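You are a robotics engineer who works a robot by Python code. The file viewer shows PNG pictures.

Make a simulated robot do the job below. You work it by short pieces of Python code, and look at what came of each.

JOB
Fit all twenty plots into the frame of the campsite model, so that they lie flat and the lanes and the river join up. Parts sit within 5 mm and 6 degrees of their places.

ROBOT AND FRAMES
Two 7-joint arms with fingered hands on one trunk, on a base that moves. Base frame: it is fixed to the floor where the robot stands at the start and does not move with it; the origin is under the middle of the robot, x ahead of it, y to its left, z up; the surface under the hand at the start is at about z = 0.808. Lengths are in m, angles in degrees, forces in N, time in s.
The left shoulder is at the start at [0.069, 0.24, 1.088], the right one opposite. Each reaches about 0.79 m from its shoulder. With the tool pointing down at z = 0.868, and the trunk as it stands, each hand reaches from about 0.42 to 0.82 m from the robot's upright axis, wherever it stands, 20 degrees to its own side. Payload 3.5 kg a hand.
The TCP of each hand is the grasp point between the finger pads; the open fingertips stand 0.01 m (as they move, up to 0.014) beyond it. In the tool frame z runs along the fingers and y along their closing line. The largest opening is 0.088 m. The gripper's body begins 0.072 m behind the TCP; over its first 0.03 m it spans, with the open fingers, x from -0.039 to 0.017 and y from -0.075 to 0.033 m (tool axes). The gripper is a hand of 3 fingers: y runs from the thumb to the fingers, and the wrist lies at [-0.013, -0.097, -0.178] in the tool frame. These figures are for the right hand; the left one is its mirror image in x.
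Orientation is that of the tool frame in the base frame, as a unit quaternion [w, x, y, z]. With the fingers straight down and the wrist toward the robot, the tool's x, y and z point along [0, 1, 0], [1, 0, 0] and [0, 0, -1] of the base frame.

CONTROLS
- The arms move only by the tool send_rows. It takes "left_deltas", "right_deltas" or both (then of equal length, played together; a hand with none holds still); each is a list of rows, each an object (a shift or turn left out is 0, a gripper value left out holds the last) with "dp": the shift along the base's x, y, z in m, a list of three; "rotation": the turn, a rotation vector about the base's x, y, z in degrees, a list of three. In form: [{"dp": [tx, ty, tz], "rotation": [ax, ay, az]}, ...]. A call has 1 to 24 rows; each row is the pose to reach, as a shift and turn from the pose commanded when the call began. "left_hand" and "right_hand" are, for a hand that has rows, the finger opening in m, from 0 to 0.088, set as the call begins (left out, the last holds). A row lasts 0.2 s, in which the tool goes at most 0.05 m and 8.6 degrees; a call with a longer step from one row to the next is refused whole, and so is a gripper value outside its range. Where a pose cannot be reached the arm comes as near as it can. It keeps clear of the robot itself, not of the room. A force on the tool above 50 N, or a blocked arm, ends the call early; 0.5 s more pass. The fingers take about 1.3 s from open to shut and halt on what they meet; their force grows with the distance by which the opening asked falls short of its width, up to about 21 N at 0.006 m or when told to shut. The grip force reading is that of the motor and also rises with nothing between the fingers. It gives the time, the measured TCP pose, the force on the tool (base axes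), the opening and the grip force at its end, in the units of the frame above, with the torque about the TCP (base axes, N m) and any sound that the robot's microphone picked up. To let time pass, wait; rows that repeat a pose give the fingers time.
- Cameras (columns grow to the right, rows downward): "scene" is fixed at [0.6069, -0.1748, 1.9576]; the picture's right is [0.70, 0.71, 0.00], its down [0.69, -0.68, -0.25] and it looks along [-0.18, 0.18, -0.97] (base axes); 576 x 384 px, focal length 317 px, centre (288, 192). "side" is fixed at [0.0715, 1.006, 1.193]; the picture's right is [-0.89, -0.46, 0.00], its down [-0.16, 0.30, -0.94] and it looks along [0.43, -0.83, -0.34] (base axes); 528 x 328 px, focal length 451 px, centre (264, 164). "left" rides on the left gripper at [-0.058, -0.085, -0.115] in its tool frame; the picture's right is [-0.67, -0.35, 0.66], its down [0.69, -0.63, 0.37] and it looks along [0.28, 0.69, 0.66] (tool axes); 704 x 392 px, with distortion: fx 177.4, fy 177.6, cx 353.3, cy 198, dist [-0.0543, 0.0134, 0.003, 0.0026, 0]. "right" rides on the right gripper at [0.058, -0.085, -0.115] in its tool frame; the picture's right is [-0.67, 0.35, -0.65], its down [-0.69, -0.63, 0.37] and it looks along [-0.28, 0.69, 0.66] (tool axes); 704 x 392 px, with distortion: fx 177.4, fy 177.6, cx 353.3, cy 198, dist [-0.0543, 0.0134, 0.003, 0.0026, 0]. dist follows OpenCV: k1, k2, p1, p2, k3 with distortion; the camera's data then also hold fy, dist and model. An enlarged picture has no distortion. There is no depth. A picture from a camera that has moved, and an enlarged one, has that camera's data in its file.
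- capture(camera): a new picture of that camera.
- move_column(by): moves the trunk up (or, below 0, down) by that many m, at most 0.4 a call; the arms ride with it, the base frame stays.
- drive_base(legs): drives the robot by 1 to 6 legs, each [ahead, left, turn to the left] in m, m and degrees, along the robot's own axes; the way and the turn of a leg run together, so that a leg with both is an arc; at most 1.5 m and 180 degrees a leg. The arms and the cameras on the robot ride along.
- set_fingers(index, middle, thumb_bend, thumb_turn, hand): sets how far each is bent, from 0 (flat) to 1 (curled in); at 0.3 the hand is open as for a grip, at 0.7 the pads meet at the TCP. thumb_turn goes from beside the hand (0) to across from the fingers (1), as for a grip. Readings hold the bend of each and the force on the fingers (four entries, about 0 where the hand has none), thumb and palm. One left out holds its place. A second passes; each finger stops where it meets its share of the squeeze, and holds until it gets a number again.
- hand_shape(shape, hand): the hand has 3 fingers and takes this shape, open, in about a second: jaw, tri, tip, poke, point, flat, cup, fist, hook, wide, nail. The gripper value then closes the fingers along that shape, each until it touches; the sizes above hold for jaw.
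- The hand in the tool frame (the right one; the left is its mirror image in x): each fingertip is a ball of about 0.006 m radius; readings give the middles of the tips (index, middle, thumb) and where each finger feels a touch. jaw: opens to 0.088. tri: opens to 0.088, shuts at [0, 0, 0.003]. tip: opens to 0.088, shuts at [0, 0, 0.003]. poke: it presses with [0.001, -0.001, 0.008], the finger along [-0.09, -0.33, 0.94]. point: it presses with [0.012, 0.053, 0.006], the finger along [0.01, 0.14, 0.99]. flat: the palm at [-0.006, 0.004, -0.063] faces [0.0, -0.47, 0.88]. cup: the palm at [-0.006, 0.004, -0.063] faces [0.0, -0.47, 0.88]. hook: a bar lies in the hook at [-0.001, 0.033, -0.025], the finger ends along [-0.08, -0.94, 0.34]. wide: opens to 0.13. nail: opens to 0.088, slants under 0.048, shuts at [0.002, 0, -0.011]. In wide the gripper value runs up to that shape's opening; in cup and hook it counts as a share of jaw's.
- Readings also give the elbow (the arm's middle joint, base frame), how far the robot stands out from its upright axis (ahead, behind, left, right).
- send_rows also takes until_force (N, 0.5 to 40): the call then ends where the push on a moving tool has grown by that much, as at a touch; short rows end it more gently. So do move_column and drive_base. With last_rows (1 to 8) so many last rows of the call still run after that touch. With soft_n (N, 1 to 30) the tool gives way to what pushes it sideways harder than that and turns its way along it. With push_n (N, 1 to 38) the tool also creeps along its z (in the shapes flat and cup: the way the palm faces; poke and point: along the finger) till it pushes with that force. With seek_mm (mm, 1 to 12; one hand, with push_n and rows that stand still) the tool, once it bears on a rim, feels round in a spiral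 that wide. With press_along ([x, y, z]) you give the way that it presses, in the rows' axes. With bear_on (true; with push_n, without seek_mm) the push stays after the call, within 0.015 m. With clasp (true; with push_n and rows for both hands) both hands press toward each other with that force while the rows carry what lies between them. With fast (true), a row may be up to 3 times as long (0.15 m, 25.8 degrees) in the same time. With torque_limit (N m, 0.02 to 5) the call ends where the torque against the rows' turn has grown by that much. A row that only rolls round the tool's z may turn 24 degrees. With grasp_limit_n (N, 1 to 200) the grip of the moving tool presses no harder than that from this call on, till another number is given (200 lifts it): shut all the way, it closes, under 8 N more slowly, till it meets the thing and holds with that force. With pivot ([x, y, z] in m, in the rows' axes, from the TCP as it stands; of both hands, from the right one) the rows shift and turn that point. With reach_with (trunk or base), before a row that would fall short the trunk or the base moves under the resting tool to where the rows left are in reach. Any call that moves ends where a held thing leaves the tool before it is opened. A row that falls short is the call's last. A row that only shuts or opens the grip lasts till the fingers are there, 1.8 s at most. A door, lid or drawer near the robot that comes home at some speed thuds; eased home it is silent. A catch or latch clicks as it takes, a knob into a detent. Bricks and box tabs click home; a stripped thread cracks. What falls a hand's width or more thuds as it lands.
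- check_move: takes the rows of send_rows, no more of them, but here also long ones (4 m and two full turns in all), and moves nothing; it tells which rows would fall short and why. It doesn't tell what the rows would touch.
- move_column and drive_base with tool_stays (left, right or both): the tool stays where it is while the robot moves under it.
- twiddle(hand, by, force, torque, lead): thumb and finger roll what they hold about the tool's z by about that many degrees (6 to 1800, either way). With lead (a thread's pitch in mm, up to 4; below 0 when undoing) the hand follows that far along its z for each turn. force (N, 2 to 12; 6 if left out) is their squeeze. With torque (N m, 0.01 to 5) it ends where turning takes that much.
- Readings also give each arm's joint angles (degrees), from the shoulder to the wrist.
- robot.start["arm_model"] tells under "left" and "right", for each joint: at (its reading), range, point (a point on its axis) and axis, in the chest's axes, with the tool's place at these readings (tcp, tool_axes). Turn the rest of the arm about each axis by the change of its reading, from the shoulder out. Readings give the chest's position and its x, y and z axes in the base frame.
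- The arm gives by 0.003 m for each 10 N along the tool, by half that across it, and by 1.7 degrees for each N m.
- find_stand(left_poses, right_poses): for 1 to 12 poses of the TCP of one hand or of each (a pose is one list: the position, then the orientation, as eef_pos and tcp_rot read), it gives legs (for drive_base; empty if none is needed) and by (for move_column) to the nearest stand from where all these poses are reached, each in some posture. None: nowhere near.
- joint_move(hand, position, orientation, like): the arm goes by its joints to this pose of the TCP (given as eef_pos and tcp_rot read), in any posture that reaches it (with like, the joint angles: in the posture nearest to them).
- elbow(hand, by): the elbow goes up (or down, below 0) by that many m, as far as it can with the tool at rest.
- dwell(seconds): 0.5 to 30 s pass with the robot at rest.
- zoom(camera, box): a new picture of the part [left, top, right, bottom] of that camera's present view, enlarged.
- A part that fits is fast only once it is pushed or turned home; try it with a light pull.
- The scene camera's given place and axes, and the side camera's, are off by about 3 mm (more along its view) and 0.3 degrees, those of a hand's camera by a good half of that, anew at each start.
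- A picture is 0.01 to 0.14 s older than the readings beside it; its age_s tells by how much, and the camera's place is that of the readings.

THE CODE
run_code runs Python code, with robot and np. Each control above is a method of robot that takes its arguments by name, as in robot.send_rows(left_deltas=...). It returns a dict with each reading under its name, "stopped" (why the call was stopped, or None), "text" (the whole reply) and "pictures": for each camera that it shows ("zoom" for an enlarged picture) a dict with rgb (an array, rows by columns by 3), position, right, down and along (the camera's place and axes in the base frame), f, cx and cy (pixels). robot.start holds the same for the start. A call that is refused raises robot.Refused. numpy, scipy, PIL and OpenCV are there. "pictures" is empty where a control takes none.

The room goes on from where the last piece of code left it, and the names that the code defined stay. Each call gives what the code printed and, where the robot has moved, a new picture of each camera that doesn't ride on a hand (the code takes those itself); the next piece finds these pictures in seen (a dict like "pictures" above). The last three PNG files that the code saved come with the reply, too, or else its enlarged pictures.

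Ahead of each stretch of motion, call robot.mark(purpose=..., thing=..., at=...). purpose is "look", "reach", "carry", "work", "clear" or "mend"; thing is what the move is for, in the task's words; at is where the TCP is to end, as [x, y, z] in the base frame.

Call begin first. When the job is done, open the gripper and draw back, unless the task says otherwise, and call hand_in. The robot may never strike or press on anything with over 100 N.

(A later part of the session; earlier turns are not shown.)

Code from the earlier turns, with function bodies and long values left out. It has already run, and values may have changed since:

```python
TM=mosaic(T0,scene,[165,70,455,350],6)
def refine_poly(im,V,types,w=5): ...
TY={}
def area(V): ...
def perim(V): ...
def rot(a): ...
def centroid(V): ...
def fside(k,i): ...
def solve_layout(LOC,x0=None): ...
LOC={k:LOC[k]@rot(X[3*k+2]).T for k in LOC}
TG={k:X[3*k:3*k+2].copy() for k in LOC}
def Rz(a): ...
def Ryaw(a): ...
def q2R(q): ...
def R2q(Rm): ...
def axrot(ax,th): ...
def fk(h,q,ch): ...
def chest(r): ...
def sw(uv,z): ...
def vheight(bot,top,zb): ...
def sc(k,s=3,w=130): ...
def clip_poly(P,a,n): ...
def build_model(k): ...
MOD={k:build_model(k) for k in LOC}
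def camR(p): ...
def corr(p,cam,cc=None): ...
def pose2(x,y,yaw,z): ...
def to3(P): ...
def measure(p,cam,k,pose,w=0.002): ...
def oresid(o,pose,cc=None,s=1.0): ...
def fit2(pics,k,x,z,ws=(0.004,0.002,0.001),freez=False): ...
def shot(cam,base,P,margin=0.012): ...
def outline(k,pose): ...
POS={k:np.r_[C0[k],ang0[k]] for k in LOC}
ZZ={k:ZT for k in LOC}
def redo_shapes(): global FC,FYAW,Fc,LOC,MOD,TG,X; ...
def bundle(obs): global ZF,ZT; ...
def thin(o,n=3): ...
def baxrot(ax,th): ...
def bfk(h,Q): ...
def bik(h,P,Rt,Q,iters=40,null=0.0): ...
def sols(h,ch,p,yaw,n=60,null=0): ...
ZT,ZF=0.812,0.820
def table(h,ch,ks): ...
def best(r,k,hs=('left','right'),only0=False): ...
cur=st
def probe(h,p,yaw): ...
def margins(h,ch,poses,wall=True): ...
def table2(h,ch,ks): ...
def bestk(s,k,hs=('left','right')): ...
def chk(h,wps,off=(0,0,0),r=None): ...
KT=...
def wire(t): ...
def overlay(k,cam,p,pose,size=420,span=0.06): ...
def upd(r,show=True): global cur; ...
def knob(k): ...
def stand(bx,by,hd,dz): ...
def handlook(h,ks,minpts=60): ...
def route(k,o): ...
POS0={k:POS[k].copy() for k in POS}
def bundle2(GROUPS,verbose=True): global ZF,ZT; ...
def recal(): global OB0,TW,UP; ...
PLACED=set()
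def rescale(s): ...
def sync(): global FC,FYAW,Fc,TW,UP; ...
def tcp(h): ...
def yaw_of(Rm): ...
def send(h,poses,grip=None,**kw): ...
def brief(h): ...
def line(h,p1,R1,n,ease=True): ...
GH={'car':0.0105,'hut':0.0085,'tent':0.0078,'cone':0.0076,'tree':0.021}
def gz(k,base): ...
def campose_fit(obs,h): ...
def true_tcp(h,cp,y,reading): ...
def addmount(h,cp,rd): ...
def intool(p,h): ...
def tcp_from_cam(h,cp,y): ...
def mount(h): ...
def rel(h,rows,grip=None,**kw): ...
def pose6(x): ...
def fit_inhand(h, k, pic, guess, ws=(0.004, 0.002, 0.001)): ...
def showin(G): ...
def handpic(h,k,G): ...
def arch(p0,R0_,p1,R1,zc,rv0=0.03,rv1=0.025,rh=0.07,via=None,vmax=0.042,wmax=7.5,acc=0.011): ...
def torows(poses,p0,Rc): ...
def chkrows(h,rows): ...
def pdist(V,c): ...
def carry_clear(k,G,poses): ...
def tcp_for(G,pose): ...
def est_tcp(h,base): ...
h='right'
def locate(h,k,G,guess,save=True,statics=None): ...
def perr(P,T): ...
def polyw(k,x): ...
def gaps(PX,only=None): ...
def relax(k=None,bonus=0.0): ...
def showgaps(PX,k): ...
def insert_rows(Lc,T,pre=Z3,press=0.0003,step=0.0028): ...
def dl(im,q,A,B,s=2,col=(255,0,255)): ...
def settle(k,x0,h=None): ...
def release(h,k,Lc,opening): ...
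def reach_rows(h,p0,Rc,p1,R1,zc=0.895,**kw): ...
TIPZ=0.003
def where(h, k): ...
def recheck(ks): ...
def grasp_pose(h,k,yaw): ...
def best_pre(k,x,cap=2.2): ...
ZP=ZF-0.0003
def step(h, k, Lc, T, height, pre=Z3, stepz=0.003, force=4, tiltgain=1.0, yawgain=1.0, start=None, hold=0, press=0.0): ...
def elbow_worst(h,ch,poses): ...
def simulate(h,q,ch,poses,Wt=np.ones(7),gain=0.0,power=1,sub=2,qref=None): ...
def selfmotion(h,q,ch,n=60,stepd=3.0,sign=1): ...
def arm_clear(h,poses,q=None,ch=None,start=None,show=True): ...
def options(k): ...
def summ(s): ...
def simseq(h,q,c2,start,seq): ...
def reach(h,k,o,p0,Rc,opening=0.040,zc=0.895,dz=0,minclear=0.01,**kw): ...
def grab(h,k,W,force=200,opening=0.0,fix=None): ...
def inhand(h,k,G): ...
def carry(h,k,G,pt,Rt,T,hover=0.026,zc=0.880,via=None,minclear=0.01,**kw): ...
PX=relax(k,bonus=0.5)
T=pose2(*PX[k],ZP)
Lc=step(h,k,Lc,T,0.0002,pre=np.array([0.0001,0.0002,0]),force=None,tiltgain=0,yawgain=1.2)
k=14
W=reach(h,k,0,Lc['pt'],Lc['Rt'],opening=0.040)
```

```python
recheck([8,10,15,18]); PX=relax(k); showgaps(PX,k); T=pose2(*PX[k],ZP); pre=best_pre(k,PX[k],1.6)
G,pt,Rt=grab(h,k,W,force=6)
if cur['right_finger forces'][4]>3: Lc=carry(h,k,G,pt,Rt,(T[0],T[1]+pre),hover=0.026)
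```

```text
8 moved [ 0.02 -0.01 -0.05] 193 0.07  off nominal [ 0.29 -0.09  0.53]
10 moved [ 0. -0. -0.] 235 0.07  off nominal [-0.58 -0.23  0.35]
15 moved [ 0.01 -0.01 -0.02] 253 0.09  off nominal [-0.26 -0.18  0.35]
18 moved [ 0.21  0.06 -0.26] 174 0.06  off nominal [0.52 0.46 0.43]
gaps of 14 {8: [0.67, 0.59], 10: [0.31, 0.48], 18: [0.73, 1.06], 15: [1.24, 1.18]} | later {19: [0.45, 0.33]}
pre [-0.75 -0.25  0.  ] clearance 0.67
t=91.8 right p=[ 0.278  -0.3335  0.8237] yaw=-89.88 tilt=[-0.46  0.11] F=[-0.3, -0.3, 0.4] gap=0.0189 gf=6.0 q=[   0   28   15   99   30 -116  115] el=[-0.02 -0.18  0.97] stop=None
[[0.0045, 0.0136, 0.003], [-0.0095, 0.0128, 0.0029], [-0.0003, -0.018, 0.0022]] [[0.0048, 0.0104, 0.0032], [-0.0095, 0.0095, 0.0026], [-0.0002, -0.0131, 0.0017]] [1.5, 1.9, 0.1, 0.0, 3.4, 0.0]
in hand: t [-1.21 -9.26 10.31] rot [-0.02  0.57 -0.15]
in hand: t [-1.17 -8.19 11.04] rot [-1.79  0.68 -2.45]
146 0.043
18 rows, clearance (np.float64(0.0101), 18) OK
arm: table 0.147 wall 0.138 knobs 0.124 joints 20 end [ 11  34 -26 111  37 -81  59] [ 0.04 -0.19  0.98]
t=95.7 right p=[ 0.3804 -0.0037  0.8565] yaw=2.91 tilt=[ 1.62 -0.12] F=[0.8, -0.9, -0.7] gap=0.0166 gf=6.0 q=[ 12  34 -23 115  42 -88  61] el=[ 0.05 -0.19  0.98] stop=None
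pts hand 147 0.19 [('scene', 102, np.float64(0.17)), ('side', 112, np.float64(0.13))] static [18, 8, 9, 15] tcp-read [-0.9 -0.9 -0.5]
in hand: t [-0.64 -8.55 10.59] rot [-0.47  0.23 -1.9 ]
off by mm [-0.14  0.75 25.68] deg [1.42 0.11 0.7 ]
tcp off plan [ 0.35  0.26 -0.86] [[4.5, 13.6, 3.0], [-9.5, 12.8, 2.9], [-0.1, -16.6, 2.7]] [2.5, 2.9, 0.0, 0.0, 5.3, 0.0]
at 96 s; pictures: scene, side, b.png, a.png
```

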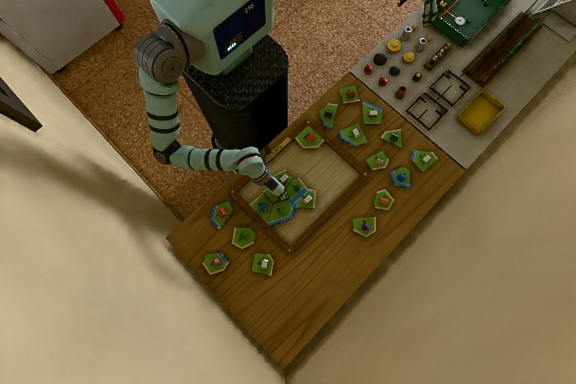

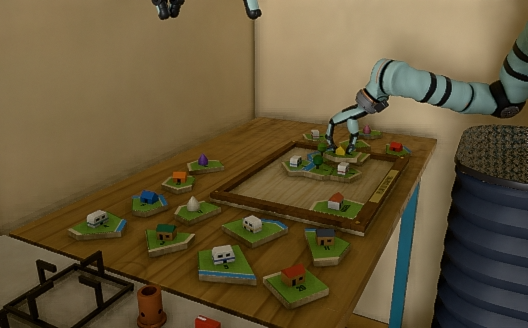

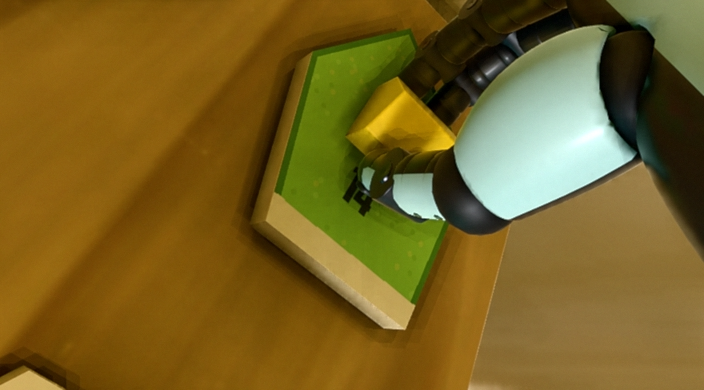

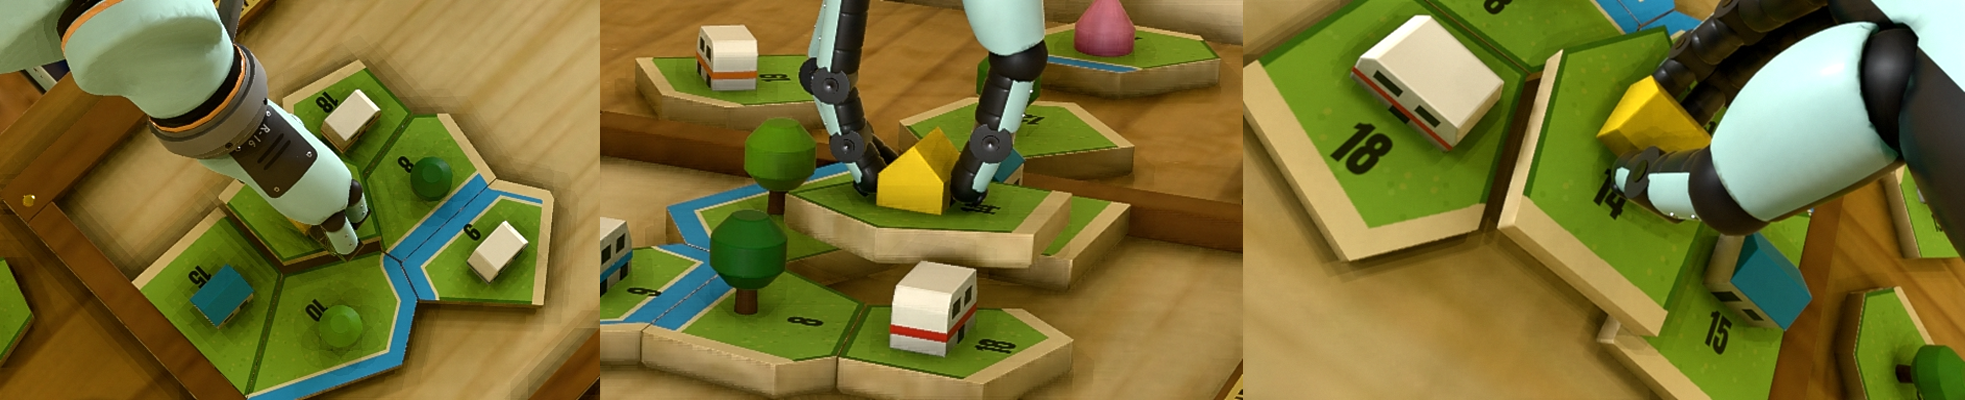

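```python
for kk in range(21):
    pose=pose2(*POS0[kk],ZT if kk else ZF); o=measure(TM,'scene',kk,pose,0.0012); m=MOD[kk]
    q=corr(TM,'scene'); D=o['rays']@camR(q).T; X3=q['position']+D*((pose[1][2]-q['position'][2])/D[:,2])[:,None]; Pl=((X3-pose[1])@pose[0])[:,:2]
    off=((Pl-m['P'][o['idx']])*m['N'][o['idx']]).sum(1)
    V=LOC[kk]; n_=len(V); lines=[]; rep=[]
    for i in range(n_):
        A,B=V[i],V[(i+1)%n_]; L=np.linalg.norm(B-A); t=(B-A)/L; n=np.array([t[1],-t[0]]); sel=m['N']@n>0.9999; so=sel[o['idx']]; co=np.zeros(2)
        if so.sum()>=8:
            s=(Pl[so]-A)@t
            if so.sum()>=25:
                co=np.array([0,np.median(off[so])])
                for it in range(5): co=np.polyfit(s,off[so],1,w=1/(1+((off[so]-np.polyval(co,s))/0.00015)**2))
            else: co=np.array([0,np.median(off[so])])
            m['P'][sel]+=np.polyval(co,(m['P'][sel]-A)@t)[:,None]*n; rep.append(f"{TY[kk][i]}{np.polyval(co,0)*1000:+.2f}/{np.polyval(co,L)*1000:+.2f}")
        lines.append((A+co[1]*n,t+co[0]*n))
    out=[]
    for i in range(n_):
        (p_,u),(q_,v)=lines[i-1],lines[i]; out.append(p_+np.linalg.solve(np.array([u,-v]).T,q_-p_)[0]*u)
    LOC[kk]=np.array(out); print(kk,*rep)
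x0=np.zeros(66)
for kk in LOC: x0[3*kk:3*kk+2]=TG[kk]
s=solve_layout(LOC,x0); print(s.x[63:]*1000,np.sqrt(np.mean(s.fun**2)),np.abs(s.fun).max())
recheck([8,9,10,15,18]); PX=relax(k); showgaps(PX,k); T=pose2(*PX[k],ZP); pre=best_pre(k,PX[k],1.6)
Lc=locate(h,k,Lc['G'],None); showin(Lc['G']); perr(Lc['P'],T)
```

```text
0 L-0.06/-0.02 L-0.04/+0.06 L-0.22/-0.02 F-0.17/-0.14 F-0.06/+0.05
1 H-0.11/+0.05 R+0.01/-0.04 R+0.01/+0.01 F-0.09/-0.12 F-0.07/-0.12
2 H+0.07/+0.02 R-0.02/+0.09 R+0.15/+0.09 H+0.18/+0.02 F+0.14/-0.07
3 F-0.14/-0.12 L+0.08/+0.08 L-0.10/-0.17 H-0.12/-0.00
4 F-0.05/-0.16 H-0.04/-0.17 R+0.25/+0.05 H+0.05/-0.17 L+0.16/+0.16
5 F-0.06/+0.16 F-0.09/+0.03 R+0.15/+0.16 H-0.07/-0.01
6 R-0.03/-0.14 R-0.11/-0.08 H+0.22/-0.04 H-0.11/-0.11 H-0.14/-0.02
7 L-0.09/-0.09 L-0.16/-0.07 L-0.41/-0.14 H-0.11/-0.11 H-0.03/+0.24 R-0.33/+0.02
8 R+0.05/+0.16 H-0.02/+0.17 H-0.03/+0.04 H-0.20/-0.20 L+0.11/+0.14
9 L-0.07/-0.12 H-0.11/-0.21 R+0.12/+0.12 R-0.20/-0.08 L-0.09/-0.09
10 R-0.01/+0.08 H+0.11/+0.09 H-0.06/-0.00 R+0.25/+0.25 R-0.04/-0.04
11 F-0.24/-0.23 R-0.13/+0.01 H-0.03/-0.06 H-0.06/-0.01 L-0.04/-0.07
12 L-0.09/-0.19 L+0.04/-0.08 L-0.10/-0.05 H+0.12/-0.16 H-0.01/-0.01 H-0.28/-0.28
13 L+0.12/+0.17 L-0.33/-0.20 H-0.07/-0.07 H+0.06/+0.07 L+0.04/-0.15 L-0.27/+0.00
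14 H-0.11/-0.23 H-0.04/+0.39 H+0.03/+0.28 H-0.36/+0.14 L+0.63/+0.65
15 H-0.04/+0.20 H-0.03/-0.02 F-0.13/-0.11 L-0.03/-0.09
16 L-0.07/-0.01 L+0.09/+0.06 L+0.07/+0.03 H+0.04/-0.05 F-0.11/-0.12
17 L+0.05/-0.07 L-0.12/+0.02 H+0.02/-0.03 F-0.17/-0.18 H-0.17/+0.11
18 H-0.01/+0.01 L-0.23/-0.23 L+0.03/+0.09 H+0.08/+0.02 H-0.10/-0.08
19 H+0.09/+0.11 F-0.08/-0.01 H+0.02/+0.18 L+0.15/+0.09 L-0.09/-0.12
20 L-0.01/-0.07 F-0.02/-0.19 F-0.11/-0.06 H-0.06/+0.08
[  0.7051757  140.46313625 190.37010376] 0.07692049829561892 0.24049476740961584
8 moved [0.06 0.01 0.07] 191 0.04  off nominal [ 0.34 -0.07  0.6 ]
9 moved [-0.06 -0.01  0.12] 185 0.06  off nominal [-0.06 -0.49  0.49]
10 moved [-0.01 -0.04 -0.02] 230 0.06  off nominal [-0.59 -0.27  0.34]
15 moved [-0.01  0.07  0.03] 253 0.07  off nominal [-0.27 -0.11  0.38]
18 moved [-0.04  0.04  0.07] 119 0.04  off nominal [0.48 0.5  0.5 ]
gaps of 14 {8: [1.05, 0.81], 10: [0.49, 0.67], 18: [0.76, 0.84], 15: [1.05, 1.09]} | later {19: [0.7, 0.56]}
pre [-0.5  -0.25  0.  ] clearance 0.79
pts hand 149 0.04 [('scene', 103, np.float64(0.06)), ('side', 127, np.float64(0.06))] static [18, 8, 9, 15] tcp-read [-0.7 -0.7 -0.8]
in hand: t [-0.65 -8.85 10.54] rot [ 0.35 -0.08 -1.67]
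off by mm [-0.95  0.67 25.42] deg [ 2.06 -0.22  0.66]
at 96 s; pictures: a.png
```

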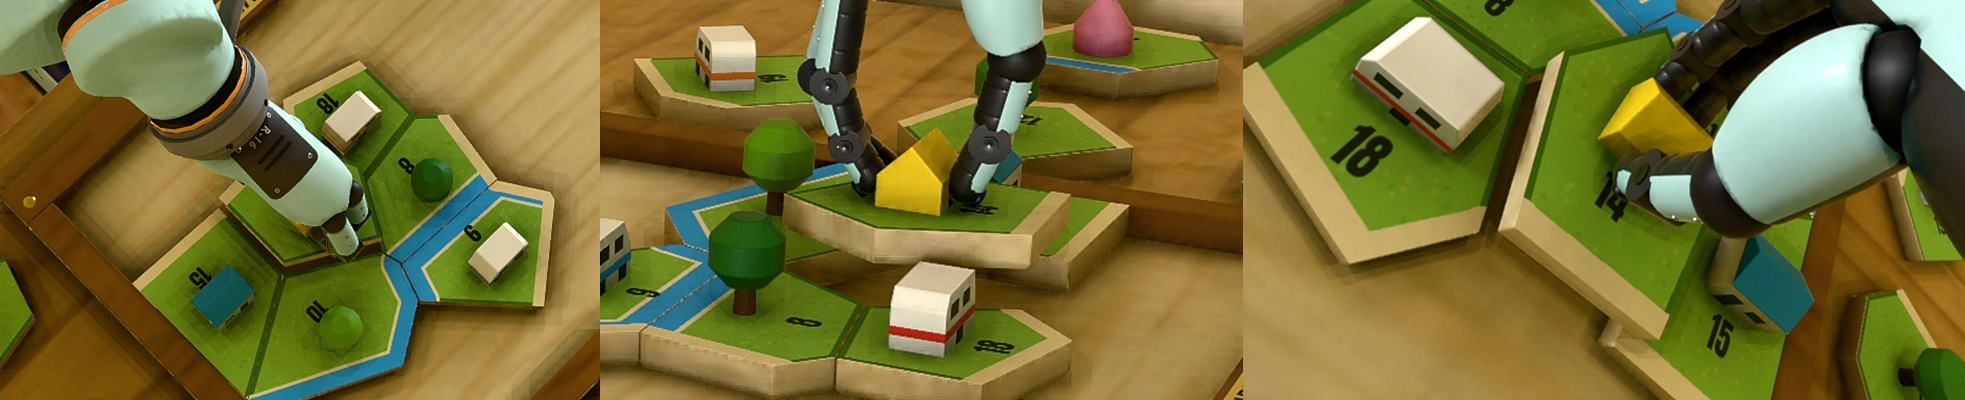

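```python
Lc=step(h,k,Lc,T,0.0138,pre=pre,start=pre,force=None,stepz=0.003); print(cur[h+'_finger forces'])
def live_gaps(k,P):
    x=np.r_[(P[1]-P[0][:,2]*0.009)[:2],np.arctan2(P[0][1,0],P[0][0,0])]; showgaps({**{j:POS[j] for j in list(PLACED)+[0]},k:x},k)
live_gaps(k,Lc['P'])
```

```text
t=96.9 right p=[ 0.3808 -0.0042  0.8451] yaw=1.78 tilt=[-0.4  -0.09] F=[0.7, -0.8, -0.8] gap=0.0163 gf=6.3 q=[ 12  32 -25 113  38 -88  62] el=[ 0.05 -0.18  0.97] stop=None
pts hand 148 0.04 [('scene', 99, np.float64(0.07)), ('side', 139, np.float64(0.05))] static [18, 8, 9, 15] tcp-read [-0.3 -0.1 -0.7]
in hand: t [-0.55 -8.78 10.64] rot [ 0.27 -0.42 -1.98]
off by mm [ 0.23  0.49 13.98] deg [-0.08 -0.56 -0.7 ]
asked [  0.51  -0.64 -11.69] [-2.06  0.22 -0.66] tcp error [0.63 0.59 0.31] [-0.01 -0.21 -0.4 ] [[4.5, 13.6, 3.0], [-9.5, 12.8, 2.9], [-0.1, -16.6, 2.7]]
[2.4, 2.8, 0.1, 0.1, 5.3, 0.0]
gaps of 14 {8: [0.89, 0.11], 10: [0.71, 0.19], 18: [0.1, 0.8], 15: [1.31, 2.03]} | later {}
at 97 s; pictures: scene, side, a.png
```

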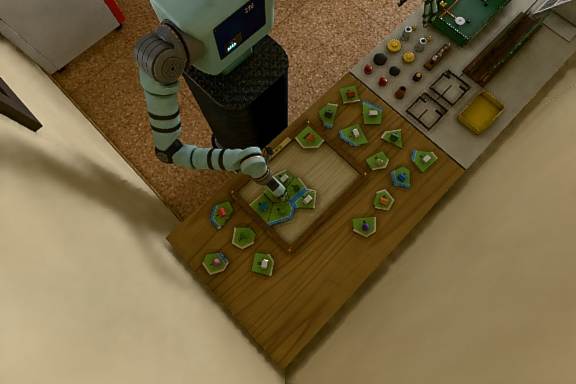

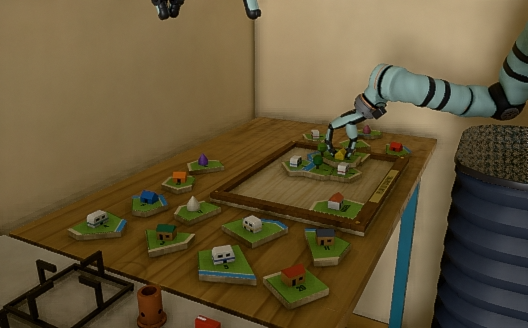

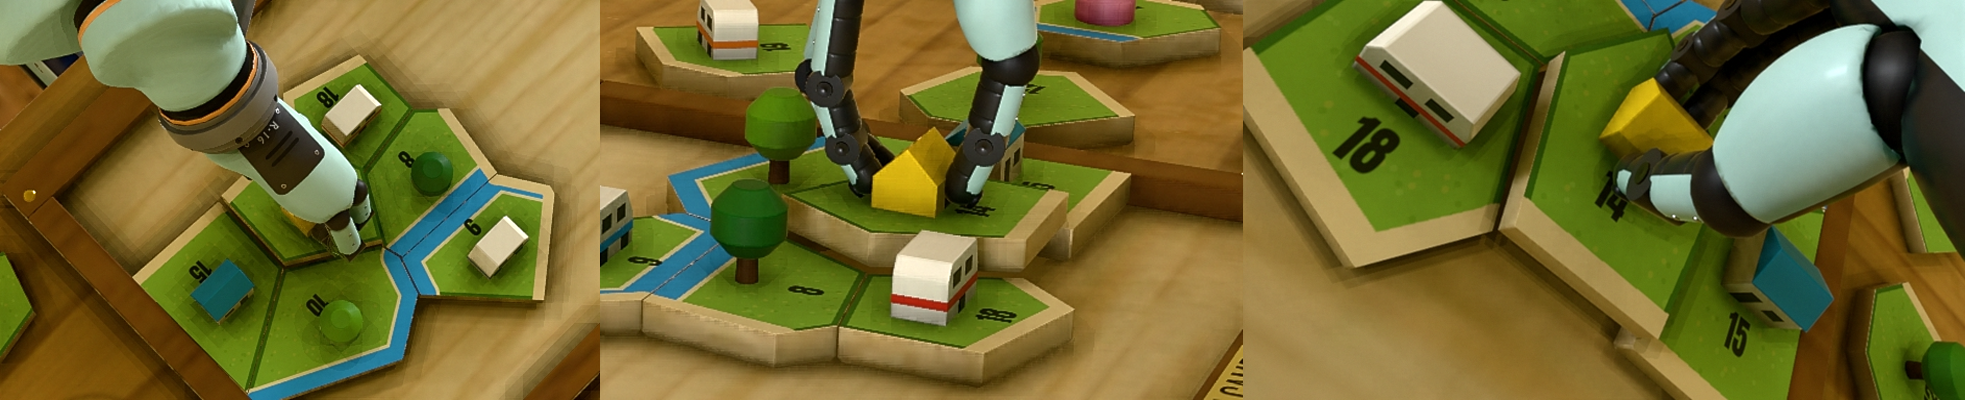

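```python
Lc=step(h,k,Lc,T,0.0,pre=np.array([0.0,0,0]),start=np.array([-0.0003,-0.0001,0]),stepz=0.0025,tiltgain=0); print(cur[h+'_finger forces']); recheck([8,10,15,18]); live_gaps(k,Lc['P'])
```

```text
t=98.4 right p=[ 0.3805 -0.0041  0.8304] yaw=2.75 tilt=[-0.32 -0.01] F=[0.6, 0.1, -0.2] gap=0.0163 gf=5.3 q=[ 12  32 -26 111  37 -84  60] el=[ 0.05 -0.18  0.97] stop=None
pts hand 149 0.04 [('scene', 98, np.float64(0.06)), ('side', 129, np.float64(0.08))] static [18, 8, 9, 15] tcp-read [ 0.6 -0.1  0.3]
in hand: t [-0.59 -8.78 10.62] rot [ 0.36 -0.23 -1.96]
off by mm [0.39 0.18 0.33] deg [-0.   -0.25  0.19]
asked [ -0.24  -0.39 -13.98] [0.  0.  0.7] tcp error [0.41 0.25 0.29] [-0.01  0.11  0.18] [[4.5, 13.6, 3.0], [-9.5, 12.8, 2.9], [-0.1, -16.6, 2.7]]
[2.4, 2.9, 0.0, 0.0, 5.4, 0.0]
8 moved [ 0.   -0.01 -0.02] 193 0.05  off nominal [ 0.35 -0.09  0.58]
10 moved [-0.    0.   -0.01] 216 0.06  off nominal [-0.59 -0.27  0.33]
15 moved [-0.    0.02 -0.02] 253 0.06  off nominal [-0.27 -0.1   0.36]
18 moved [ 0.   -0.    0.01] 130 0.04  off nominal [0.48 0.5  0.51]
gaps of 14 {8: [0.54, 0.48], 10: [0.13, 0.52], 18: [0.84, 0.76], 15: [1.29, 1.13]} | later {}
at 98 s; pictures: scene, side, a.png
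```

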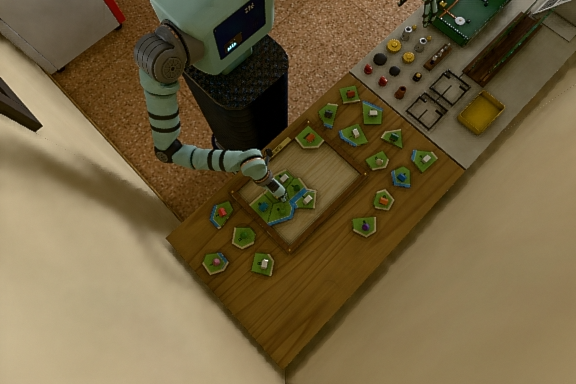

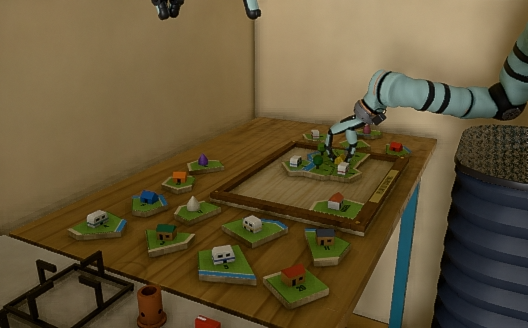

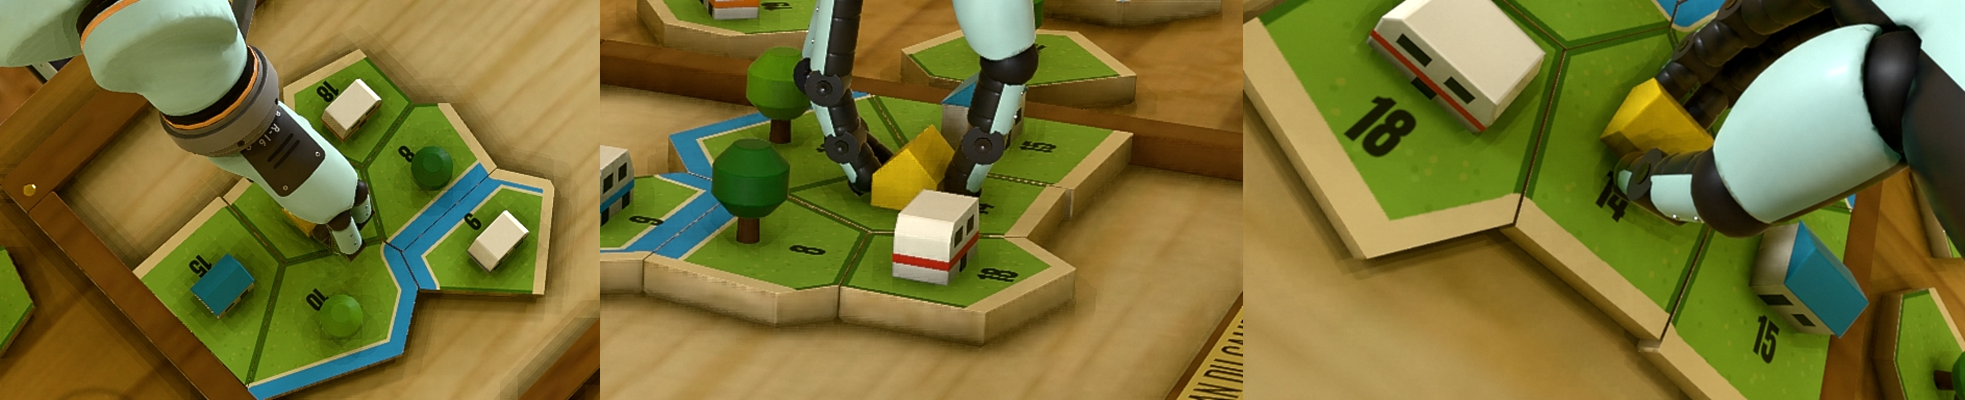

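```python
release(h,k,Lc,0.038)
def plan(k,cap=1.8,bonus=0.3):
    global PX,T,pre
    PX=relax(k,bonus); showgaps(PX,k); T=pose2(*PX[k],ZP); pre=best_pre(k,PX[k],cap)
def okgrasp(h,k,W,o=0):
    kn=(np.r_[knob(k),ZZ[k]]-W[0])@W[1]*1000; want=(GH[KT[k]]+TIPZ)*1000
    return abs(abs(kn[0])-2)<2.2 and abs(kn[1]+1.5)<3.5 and -1.6<kn[2]-want<{'car':3,'hut':2.5,'tent':1.3,'cone':0.9,'tree':2}[KT[k]]
k=19; W=reach(h,k,0,Lc['pt'],Lc['Rt'],opening=None)
if W and okgrasp(h,k,W):
    plan(k); G,pt,Rt=grab(h,k,W,force=6)
    if cur[h+'_finger forces'][4]>2: Lc=carry(h,k,G,pt,Rt,(T[0],T[1]+pre),hover=0.026)
```

```text
t=100.0 right p=[ 0.3803 -0.0043  0.8305] yaw=2.75 tilt=[-0.49 -0.01] F=[-0.4, 0.3, -0.4] gap=0.0343 gf=0.1 q=[ 12  32 -26 111  37 -84  60] el=[ 0.05 -0.18  0.97] stop=None
shift on release [-0.61 -0.36  0.35] 83 0.05 off target [-0.22 -0.18  0.55]
gaps of 14 {8: [0.97, 1.18], 10: [0.39, 1.14], 18: [1.09, 0.7], 15: [1.03, 0.53]} | later {}
arm: table 0.152 wall 0.097 knobs 0.125 joints 27 end [ 43  39 -11  36  93 -68 -42] [ 0.19 -0.19  1.08]
t=103.4 right p=[ 0.526  -0.2118  0.8274] yaw=33.44 tilt=[-0.15  0.21] F=[-0.3, 0.5, -0.1] gap=0.0343 gf=0.1 q=[ 42  40 -11  38  92 -68 -40] el=[ 0.18 -0.19  1.08] stop=None
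seen [(19, 144)] knob foot in tool [-1.2 -0.9 14.6] yaw diff -0.27
tcp off plan [ 0.04 -1.04  1.09]
gaps of 19 {14: [0.83, 0.3], 18: [1.4, 1.45], -1: [0.59, 0.4]} | later {17: [0.83, 0.97], 20: [0.88, 0.85]}
pre [0. 0. 0.] clearance 0.3
t=104.9 right p=[ 0.5258 -0.212   0.8274] yaw=33.44 tilt=[-0.15  0.21] F=[0.4, 0.3, -0.1] gap=0.0163 gf=6.1 q=[ 42  40 -11  38  92 -68 -40] el=[ 0.18 -0.19  1.08] stop=None
[[0.005, 0.0126, 0.0031], [-0.0089, 0.0132, 0.003], [-0.0002, -0.0155, 0.0021]] [[0.0049, 0.0081, 0.0031], [-0.0089, 0.008, 0.0029], [0.0003, -0.0099, 0.0019]] [3.4, 0.8, 0.0, 0.0, 4.3, 0.0]
in hand: t [-1.2  -6.92 14.6 ] rot [-0.21 -0.11  0.27]
in hand: t [-1.25 -8.   14.77] rot [-0.4  -0.16  1.16]
154 0.024
13 rows, clearance (np.float64(0.0179), 15) OK
arm: table 0.162 wall 0.098 knobs 0.131 joints 12 end [  2  37 -29 126  32 -89  71] [-0.01 -0.2   0.98]
t=108.0 right p=[ 0.306  -0.0042  0.8605] yaw=-0.49 tilt=[ 0.16 -0.  ] F=[1.1, -0.7, 0.1] gap=0.0141 gf=6.0 q=[  2  36 -26 129  36 -96  71] el=[-0.01 -0.19  0.98] stop=None
pts hand 155 0.04 [('scene', 96, np.float64(0.08)), ('side', 147, np.float64(0.09))] static [18, 14, 8, 10] tcp-read [-0.5  1.  -0.5]
in hand: t [-1.79 -8.   15.07] rot [-1.34  0.33  1.29]
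off by mm [ 0.04  0.08 25.17] deg [-1.26  0.41  0.43]
tcp off plan [ 0.03  0.73 -0.52] [[5.0, 10.5, 3.1], [-8.9, 13.2, 3.0], [-0.2, -15.5, 2.1]] [3.9, 1.2, 0.0, 0.0, 5.2, 0.0]
at 108 s; pictures: scene, side, b.png, a.png
```

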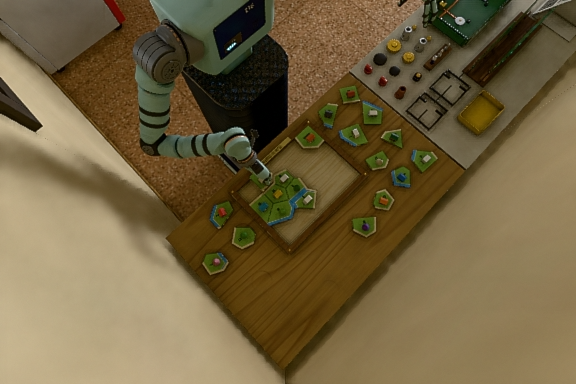

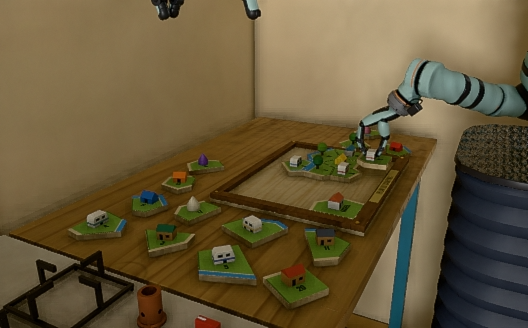

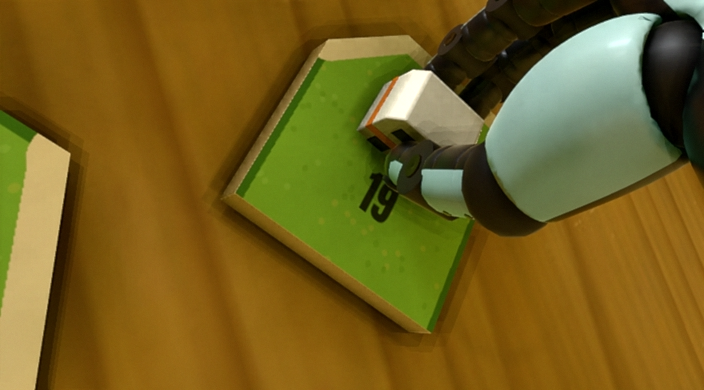

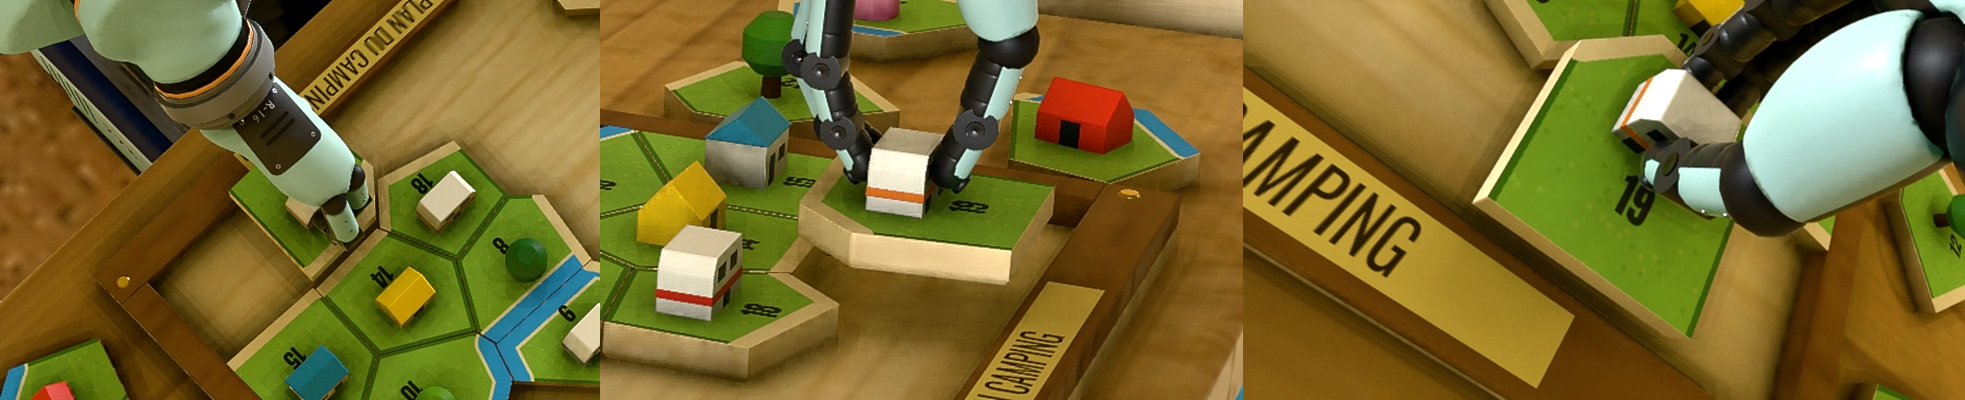

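```python
recheck([14,15,18]); plan(k)
Lc=step(h,k,Lc,T,0.0138,pre=pre,start=pre,force=None,stepz=0.003); print(cur[h+'_finger forces']); live_gaps(k,Lc['P'])
```

```text
14 moved [ 0.06 -0.01 -0.  ] 205 0.08  off nominal [-0.23 -0.02  1.06]
15 moved [-0. -0. -0.] 253 0.07  off nominal [-0.27 -0.1   0.36]
18 moved [-0.    0.01 -0.01] 174 0.05  off nominal [0.48 0.51 0.5 ]
gaps of 19 {14: [0.86, 0.33], 18: [1.37, 1.43], -1: [0.62, 0.43]} | later {17: [0.83, 0.97], 20: [0.89, 0.85]}
pre [0. 0. 0.] clearance 0.33
t=109.0 right p=[ 0.3059 -0.0037  0.8492] yaw=-0.90 tilt=[ 1.29 -0.5 ] F=[0.0, 0.8, -0.7] gap=0.0141 gf=6.3 q=[  1  36 -26 128  34 -91  70] el=[-0.01 -0.19  0.98] stop=None
pts hand 155 0.03 [('scene', 104, np.float64(0.07)), ('side', 147, np.float64(0.07))] static [18, 14, 8, 10] tcp-read [-1.   0.9 -0.7]
in hand: t [-2.14 -7.94 15.06] rot [-1.21  0.49  2.43]
off by mm [-0.36  0.47 14.32] deg [ 0.17 -0.06  1.08]
asked [ -0.11  -0.47 -11.28] [ 1.26 -0.41 -0.43] tcp error [-0.47  0.8   0.55] [ 0.04 -0.2  -0.06] [[5.0, 10.5, 3.1], [-8.9, 13.2, 3.0], [-0.2, -15.5, 2.1]]
[3.8, 1.6, 0.1, 0.0, 5.4, 0.0]
gaps of 19 {14: [0.53, 0.99], 18: [0.94, 1.57], -1: [0.89, -0.54]} | later {}
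at 109 s; pictures: scene, side, a.png
```

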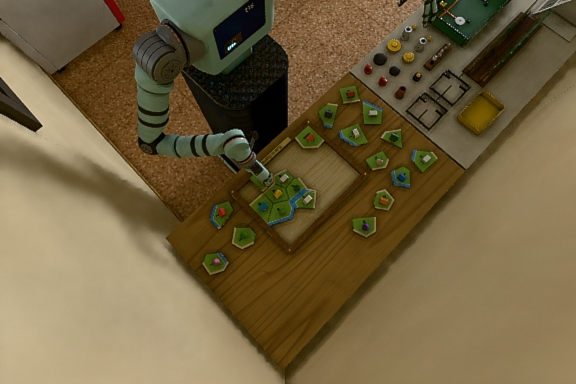

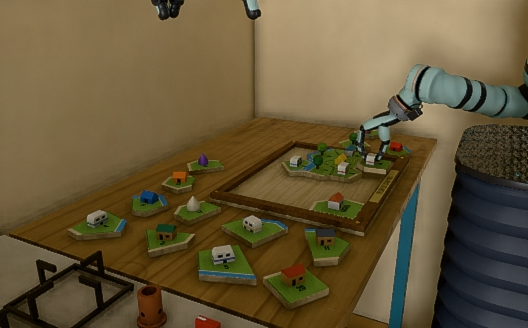

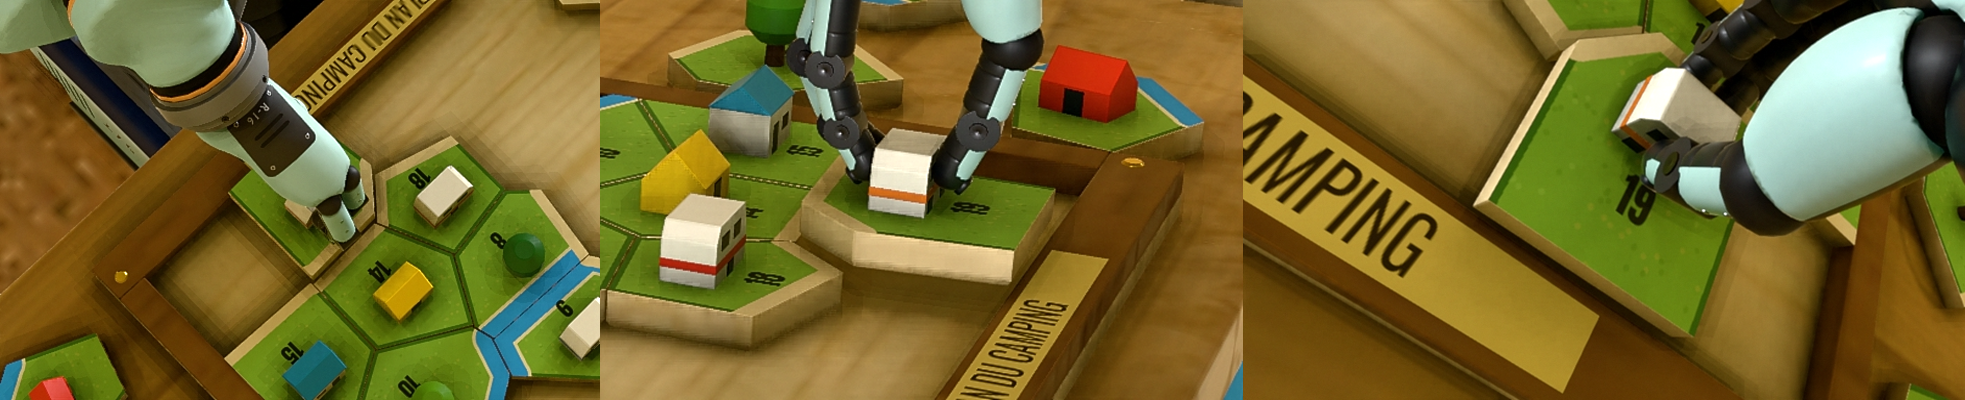

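```python
Lc=step(h,k,Lc,T,0.0,start=np.array([0.0001,0,0]),stepz=0.0025,tiltgain=0,yawgain=1.3); print(cur[h+'_finger forces']); recheck([14,18]); live_gaps(k,Lc['P'])
```

```text
t=111.0 right p=[ 0.305  -0.004   0.8367] yaw=-2.27 tilt=[ 1.29 -0.51] F=[-0.1, 0.1, 1.0] gap=0.0141 gf=6.2 q=[  0  35 -27 126  31 -88  71] el=[-0.02 -0.19  0.98] stop=None
pts hand 154 0.03 [('scene', 106, np.float64(0.06)), ('side', 153, np.float64(0.07))] static [14, 10, 9] tcp-read [ 0.2 -0.  -2. ]
in hand: t [-2.28 -8.02 14.75] rot [-1.5   0.53  2.51]
off by mm [-0.65 -0.68  0.14] deg [-0.17  0.04 -0.16]
asked [  0.4   -0.66 -14.32] [-0.   0.  -1.4] tcp error [-0.54 -0.5  -0.18] [-0.05  0.06  0.08] [[5.0, 10.5, 3.1], [-8.9, 13.2, 3.0], [-0.7, -15.8, 2.0]]
[4.0, 1.8, 0.0, 0.1, 5.4, 0.0]
14 moved [-0.06 -0.02 -0.03] 210 0.06  off nominal [-0.28 -0.03  1.02]
18 moved [-0.   -0.   -0.01] 174 0.05  off nominal [0.48 0.51 0.5 ]
gaps of 19 {14: [1.56, 0.91], 18: [2.37, 2.35], -1: [-0.12, -0.13]} | later {}
at 111 s; pictures: scene, side, a.png
```

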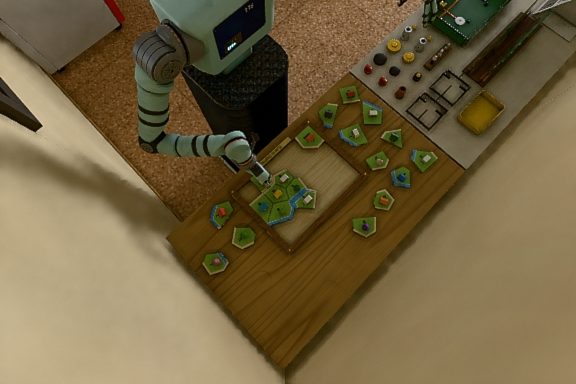

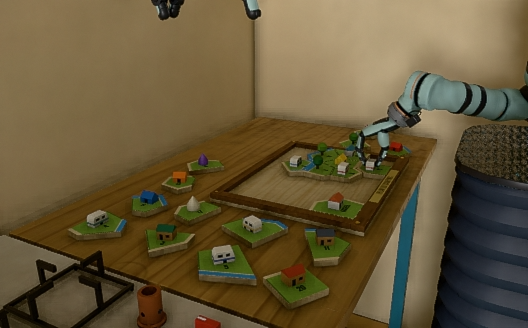

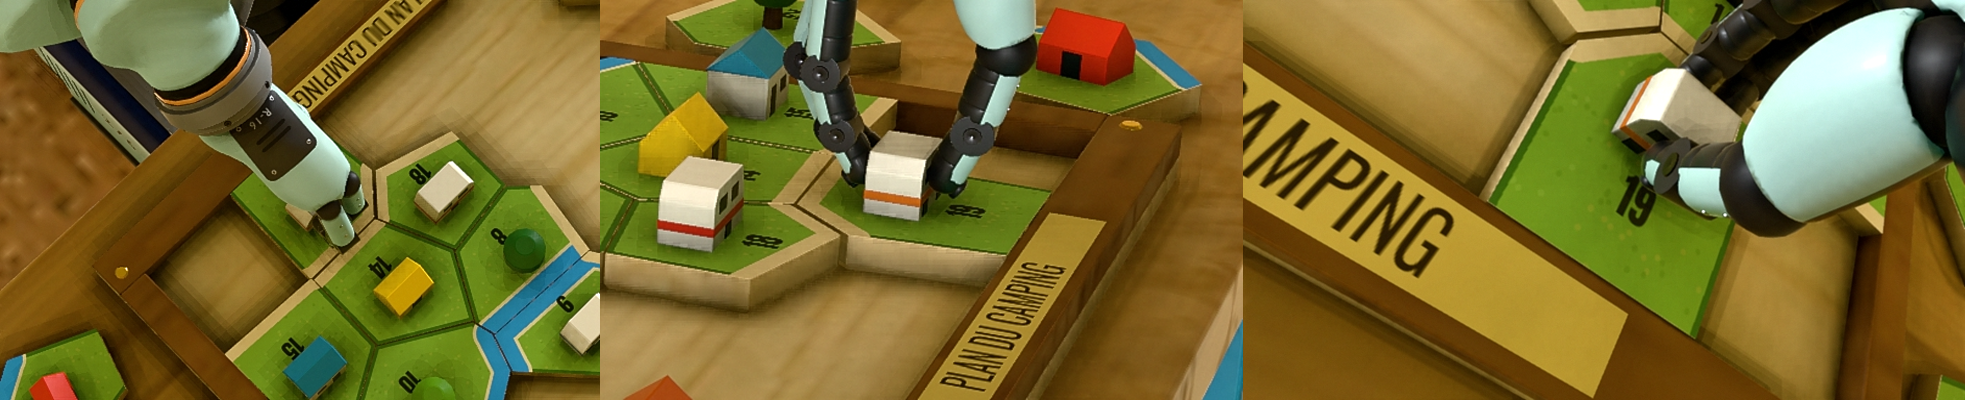

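```python
Lc=step(h,k,Lc,T,0.0001,pre=np.array([-0.0004,0.0004,0]),force=None,tiltgain=0,yawgain=0); live_gaps(k,Lc['P'])
```

```text
t=111.7 right p=[ 0.305  -0.0031  0.8344] yaw=-2.27 tilt=[ 1.29 -0.51] F=[-0.5, -0.4, 0.8] gap=0.0141 gf=5.8 q=[  0  35 -28 125  31 -88  71] el=[-0.01 -0.19  0.97] stop=None
pts hand 154 0.03 [('scene', 106, np.float64(0.05)), ('side', 151, np.float64(0.06))] static [18, 14, 8, 10] tcp-read [ 0.1  0.3 -0.4]
in hand: t [-2.44 -8.08 14.68] rot [-1.51  0.66  2.77]
off by mm [-0.6   0.24  0.15] deg [-0.14  0.17  0.09]
asked [ 0.25  1.08 -0.04] [ 0. -0.  0.] tcp error [-0.14 -0.02 -0.01] [ 0.04  0.   -0.  ] [[5.0, 10.5, 3.1], [-8.9, 13.2, 3.0], [-0.7, -15.8, 2.0]]
gaps of 19 {14: [1.35, 0.94], 18: [1.59, 1.71], -1: [0.05, -0.25]} | later {}
at 112 s; pictures: scene, side, a.png
```

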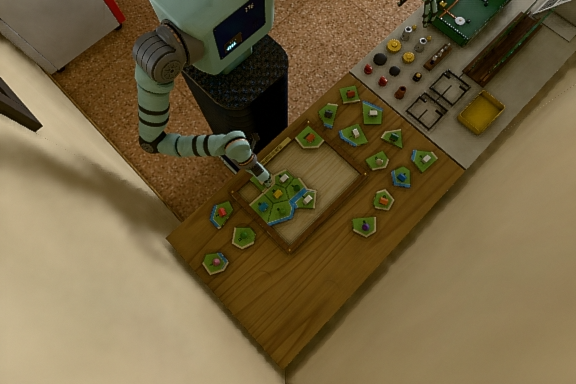

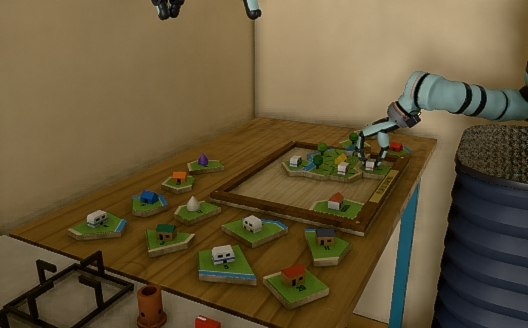

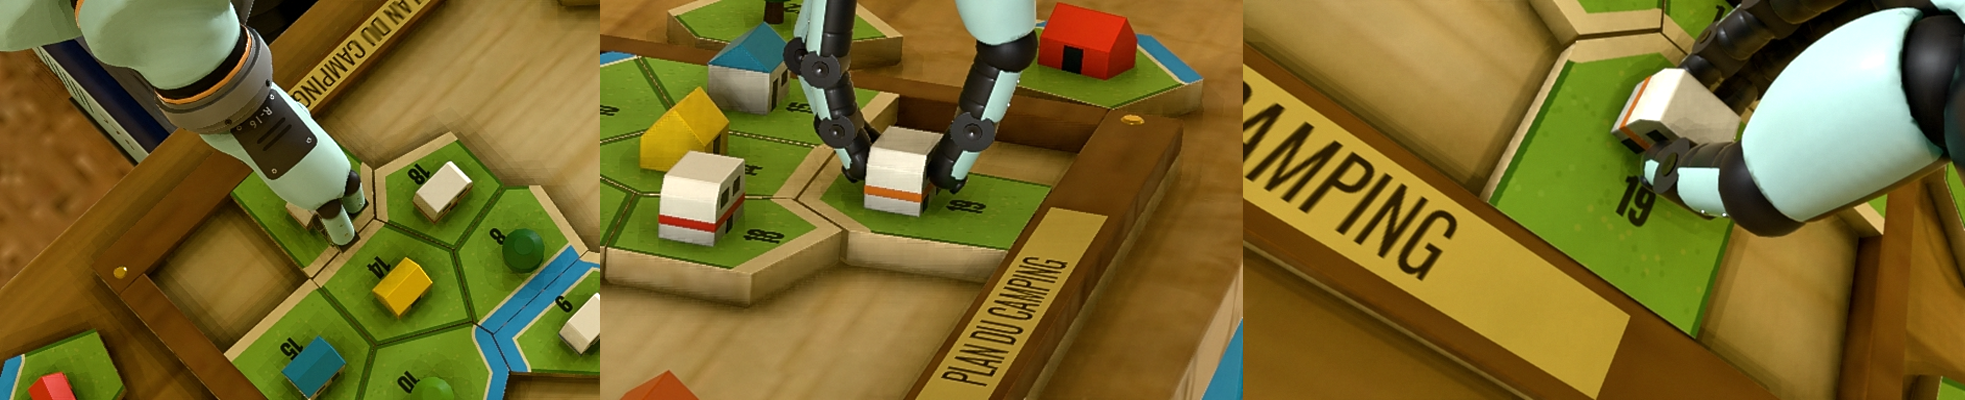

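```python
release(h,k,Lc,0.040)
for seq in ([(7,-72,'both'),(12,-25,'both'),(2,0,'both')],[(7,-78,'both'),(2,0,'both'),(12,-40,'both')]):
    simseq(h,cur['right_joint angles'],chest(cur),tcp(h),seq); print()
for o in (-66,-72,-78): print(o,chk(h,[(*tcp(h)[0][:2],0.9,0)]+route(7,o)))
```

```text
t=113.2 right p=[ 0.3051 -0.0036  0.834 ] yaw=-2.27 tilt=[ 1.29 -0.51] F=[-0.5, -0.6, -0.4] gap=0.0382 gf=0.0 q=[  0  35 -28 125  31 -88  71] el=[-0.02 -0.2   0.98] stop=None
shift on release [ 0.03 -0.11 -0.08] 107 0.07 off target [-0.57  0.13  0.02]
gaps of 19 {14: [1.35, 0.86], 18: [1.64, 1.71], -1: [0.06, -0.15]} | later {}
7 -72 pick  arm: table 0.153 wall 0.033 knobs 0.134 joints 12 end [  9  54  -3  72  77 -54   0] [ 0.03 -0.27  1.05]
7 -72 place arm: table 0.126 wall 0.033 knobs 0.119 joints 10 end [  37  -10  -22   67   21 -137  151] [0.15 0.05 1.  ]
12 -25 pick  arm: table 0.126 wall 0.066 knobs 0.124 joints 10 end [ 21  58 -23  74 115 -69 -45] [ 0.08 -0.28  1.08]
12 -25 place arm: table 0.125 wall 0.064 knobs 0.130 joints 25 end [  31    7  -50   96   33 -126  123] [ 0.13 -0.03  0.97]
2 0 pick  arm: table 0.125 wall 0.032 knobs 0.137 joints 15 end [ 11  78 -39  91 135 -56 -72] [ 0.02 -0.32  1.16]
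2 0 place arm: table 0.161 wall 0.033 knobs 0.123 joints 26 end [ 53  22 -60  73  42 -76  86] [ 0.22 -0.08  1.06]

7 -78 pick  arm: table 0.153 wall 0.043 knobs 0.134 joints 12 end [  8  53  -2  75  70 -55  11] [ 0.03 -0.27  1.05]
7 -78 place arm: table 0.125 wall 0.043 knobs 0.120 joints 7 end [  39  -13  -17   63   18 -139  155] [0.15 0.07 1.  ]
2 0 pick  arm: table 0.125 wall 0.035 knobs 0.125 joints 7 end [  3  70 -23  90 126 -68 -64] [ 0.   -0.31  1.12]
2 0 place arm: table 0.161 wall 0.037 knobs 0.123 joints 32 end [ 48  18 -51  73  37 -78  80] [ 0.21 -0.07  1.04]
12 -40 pick  arm: table 0.167 wall 0.057 knobs 0.128 joints 41 end [ 20  65 -31  82 107 -50 -30] [ 0.06 -0.29  1.11]
12 -40 place arm: table 0.126 wall 0.052 knobs 0.127 joints 15 end [  34    3  -49   90   41 -140  145] [ 0.14 -0.01  0.98]

-66 OK
-72 OK
-78 OK
at 113 s; pictures: scene, side, 830_zoom.png
```

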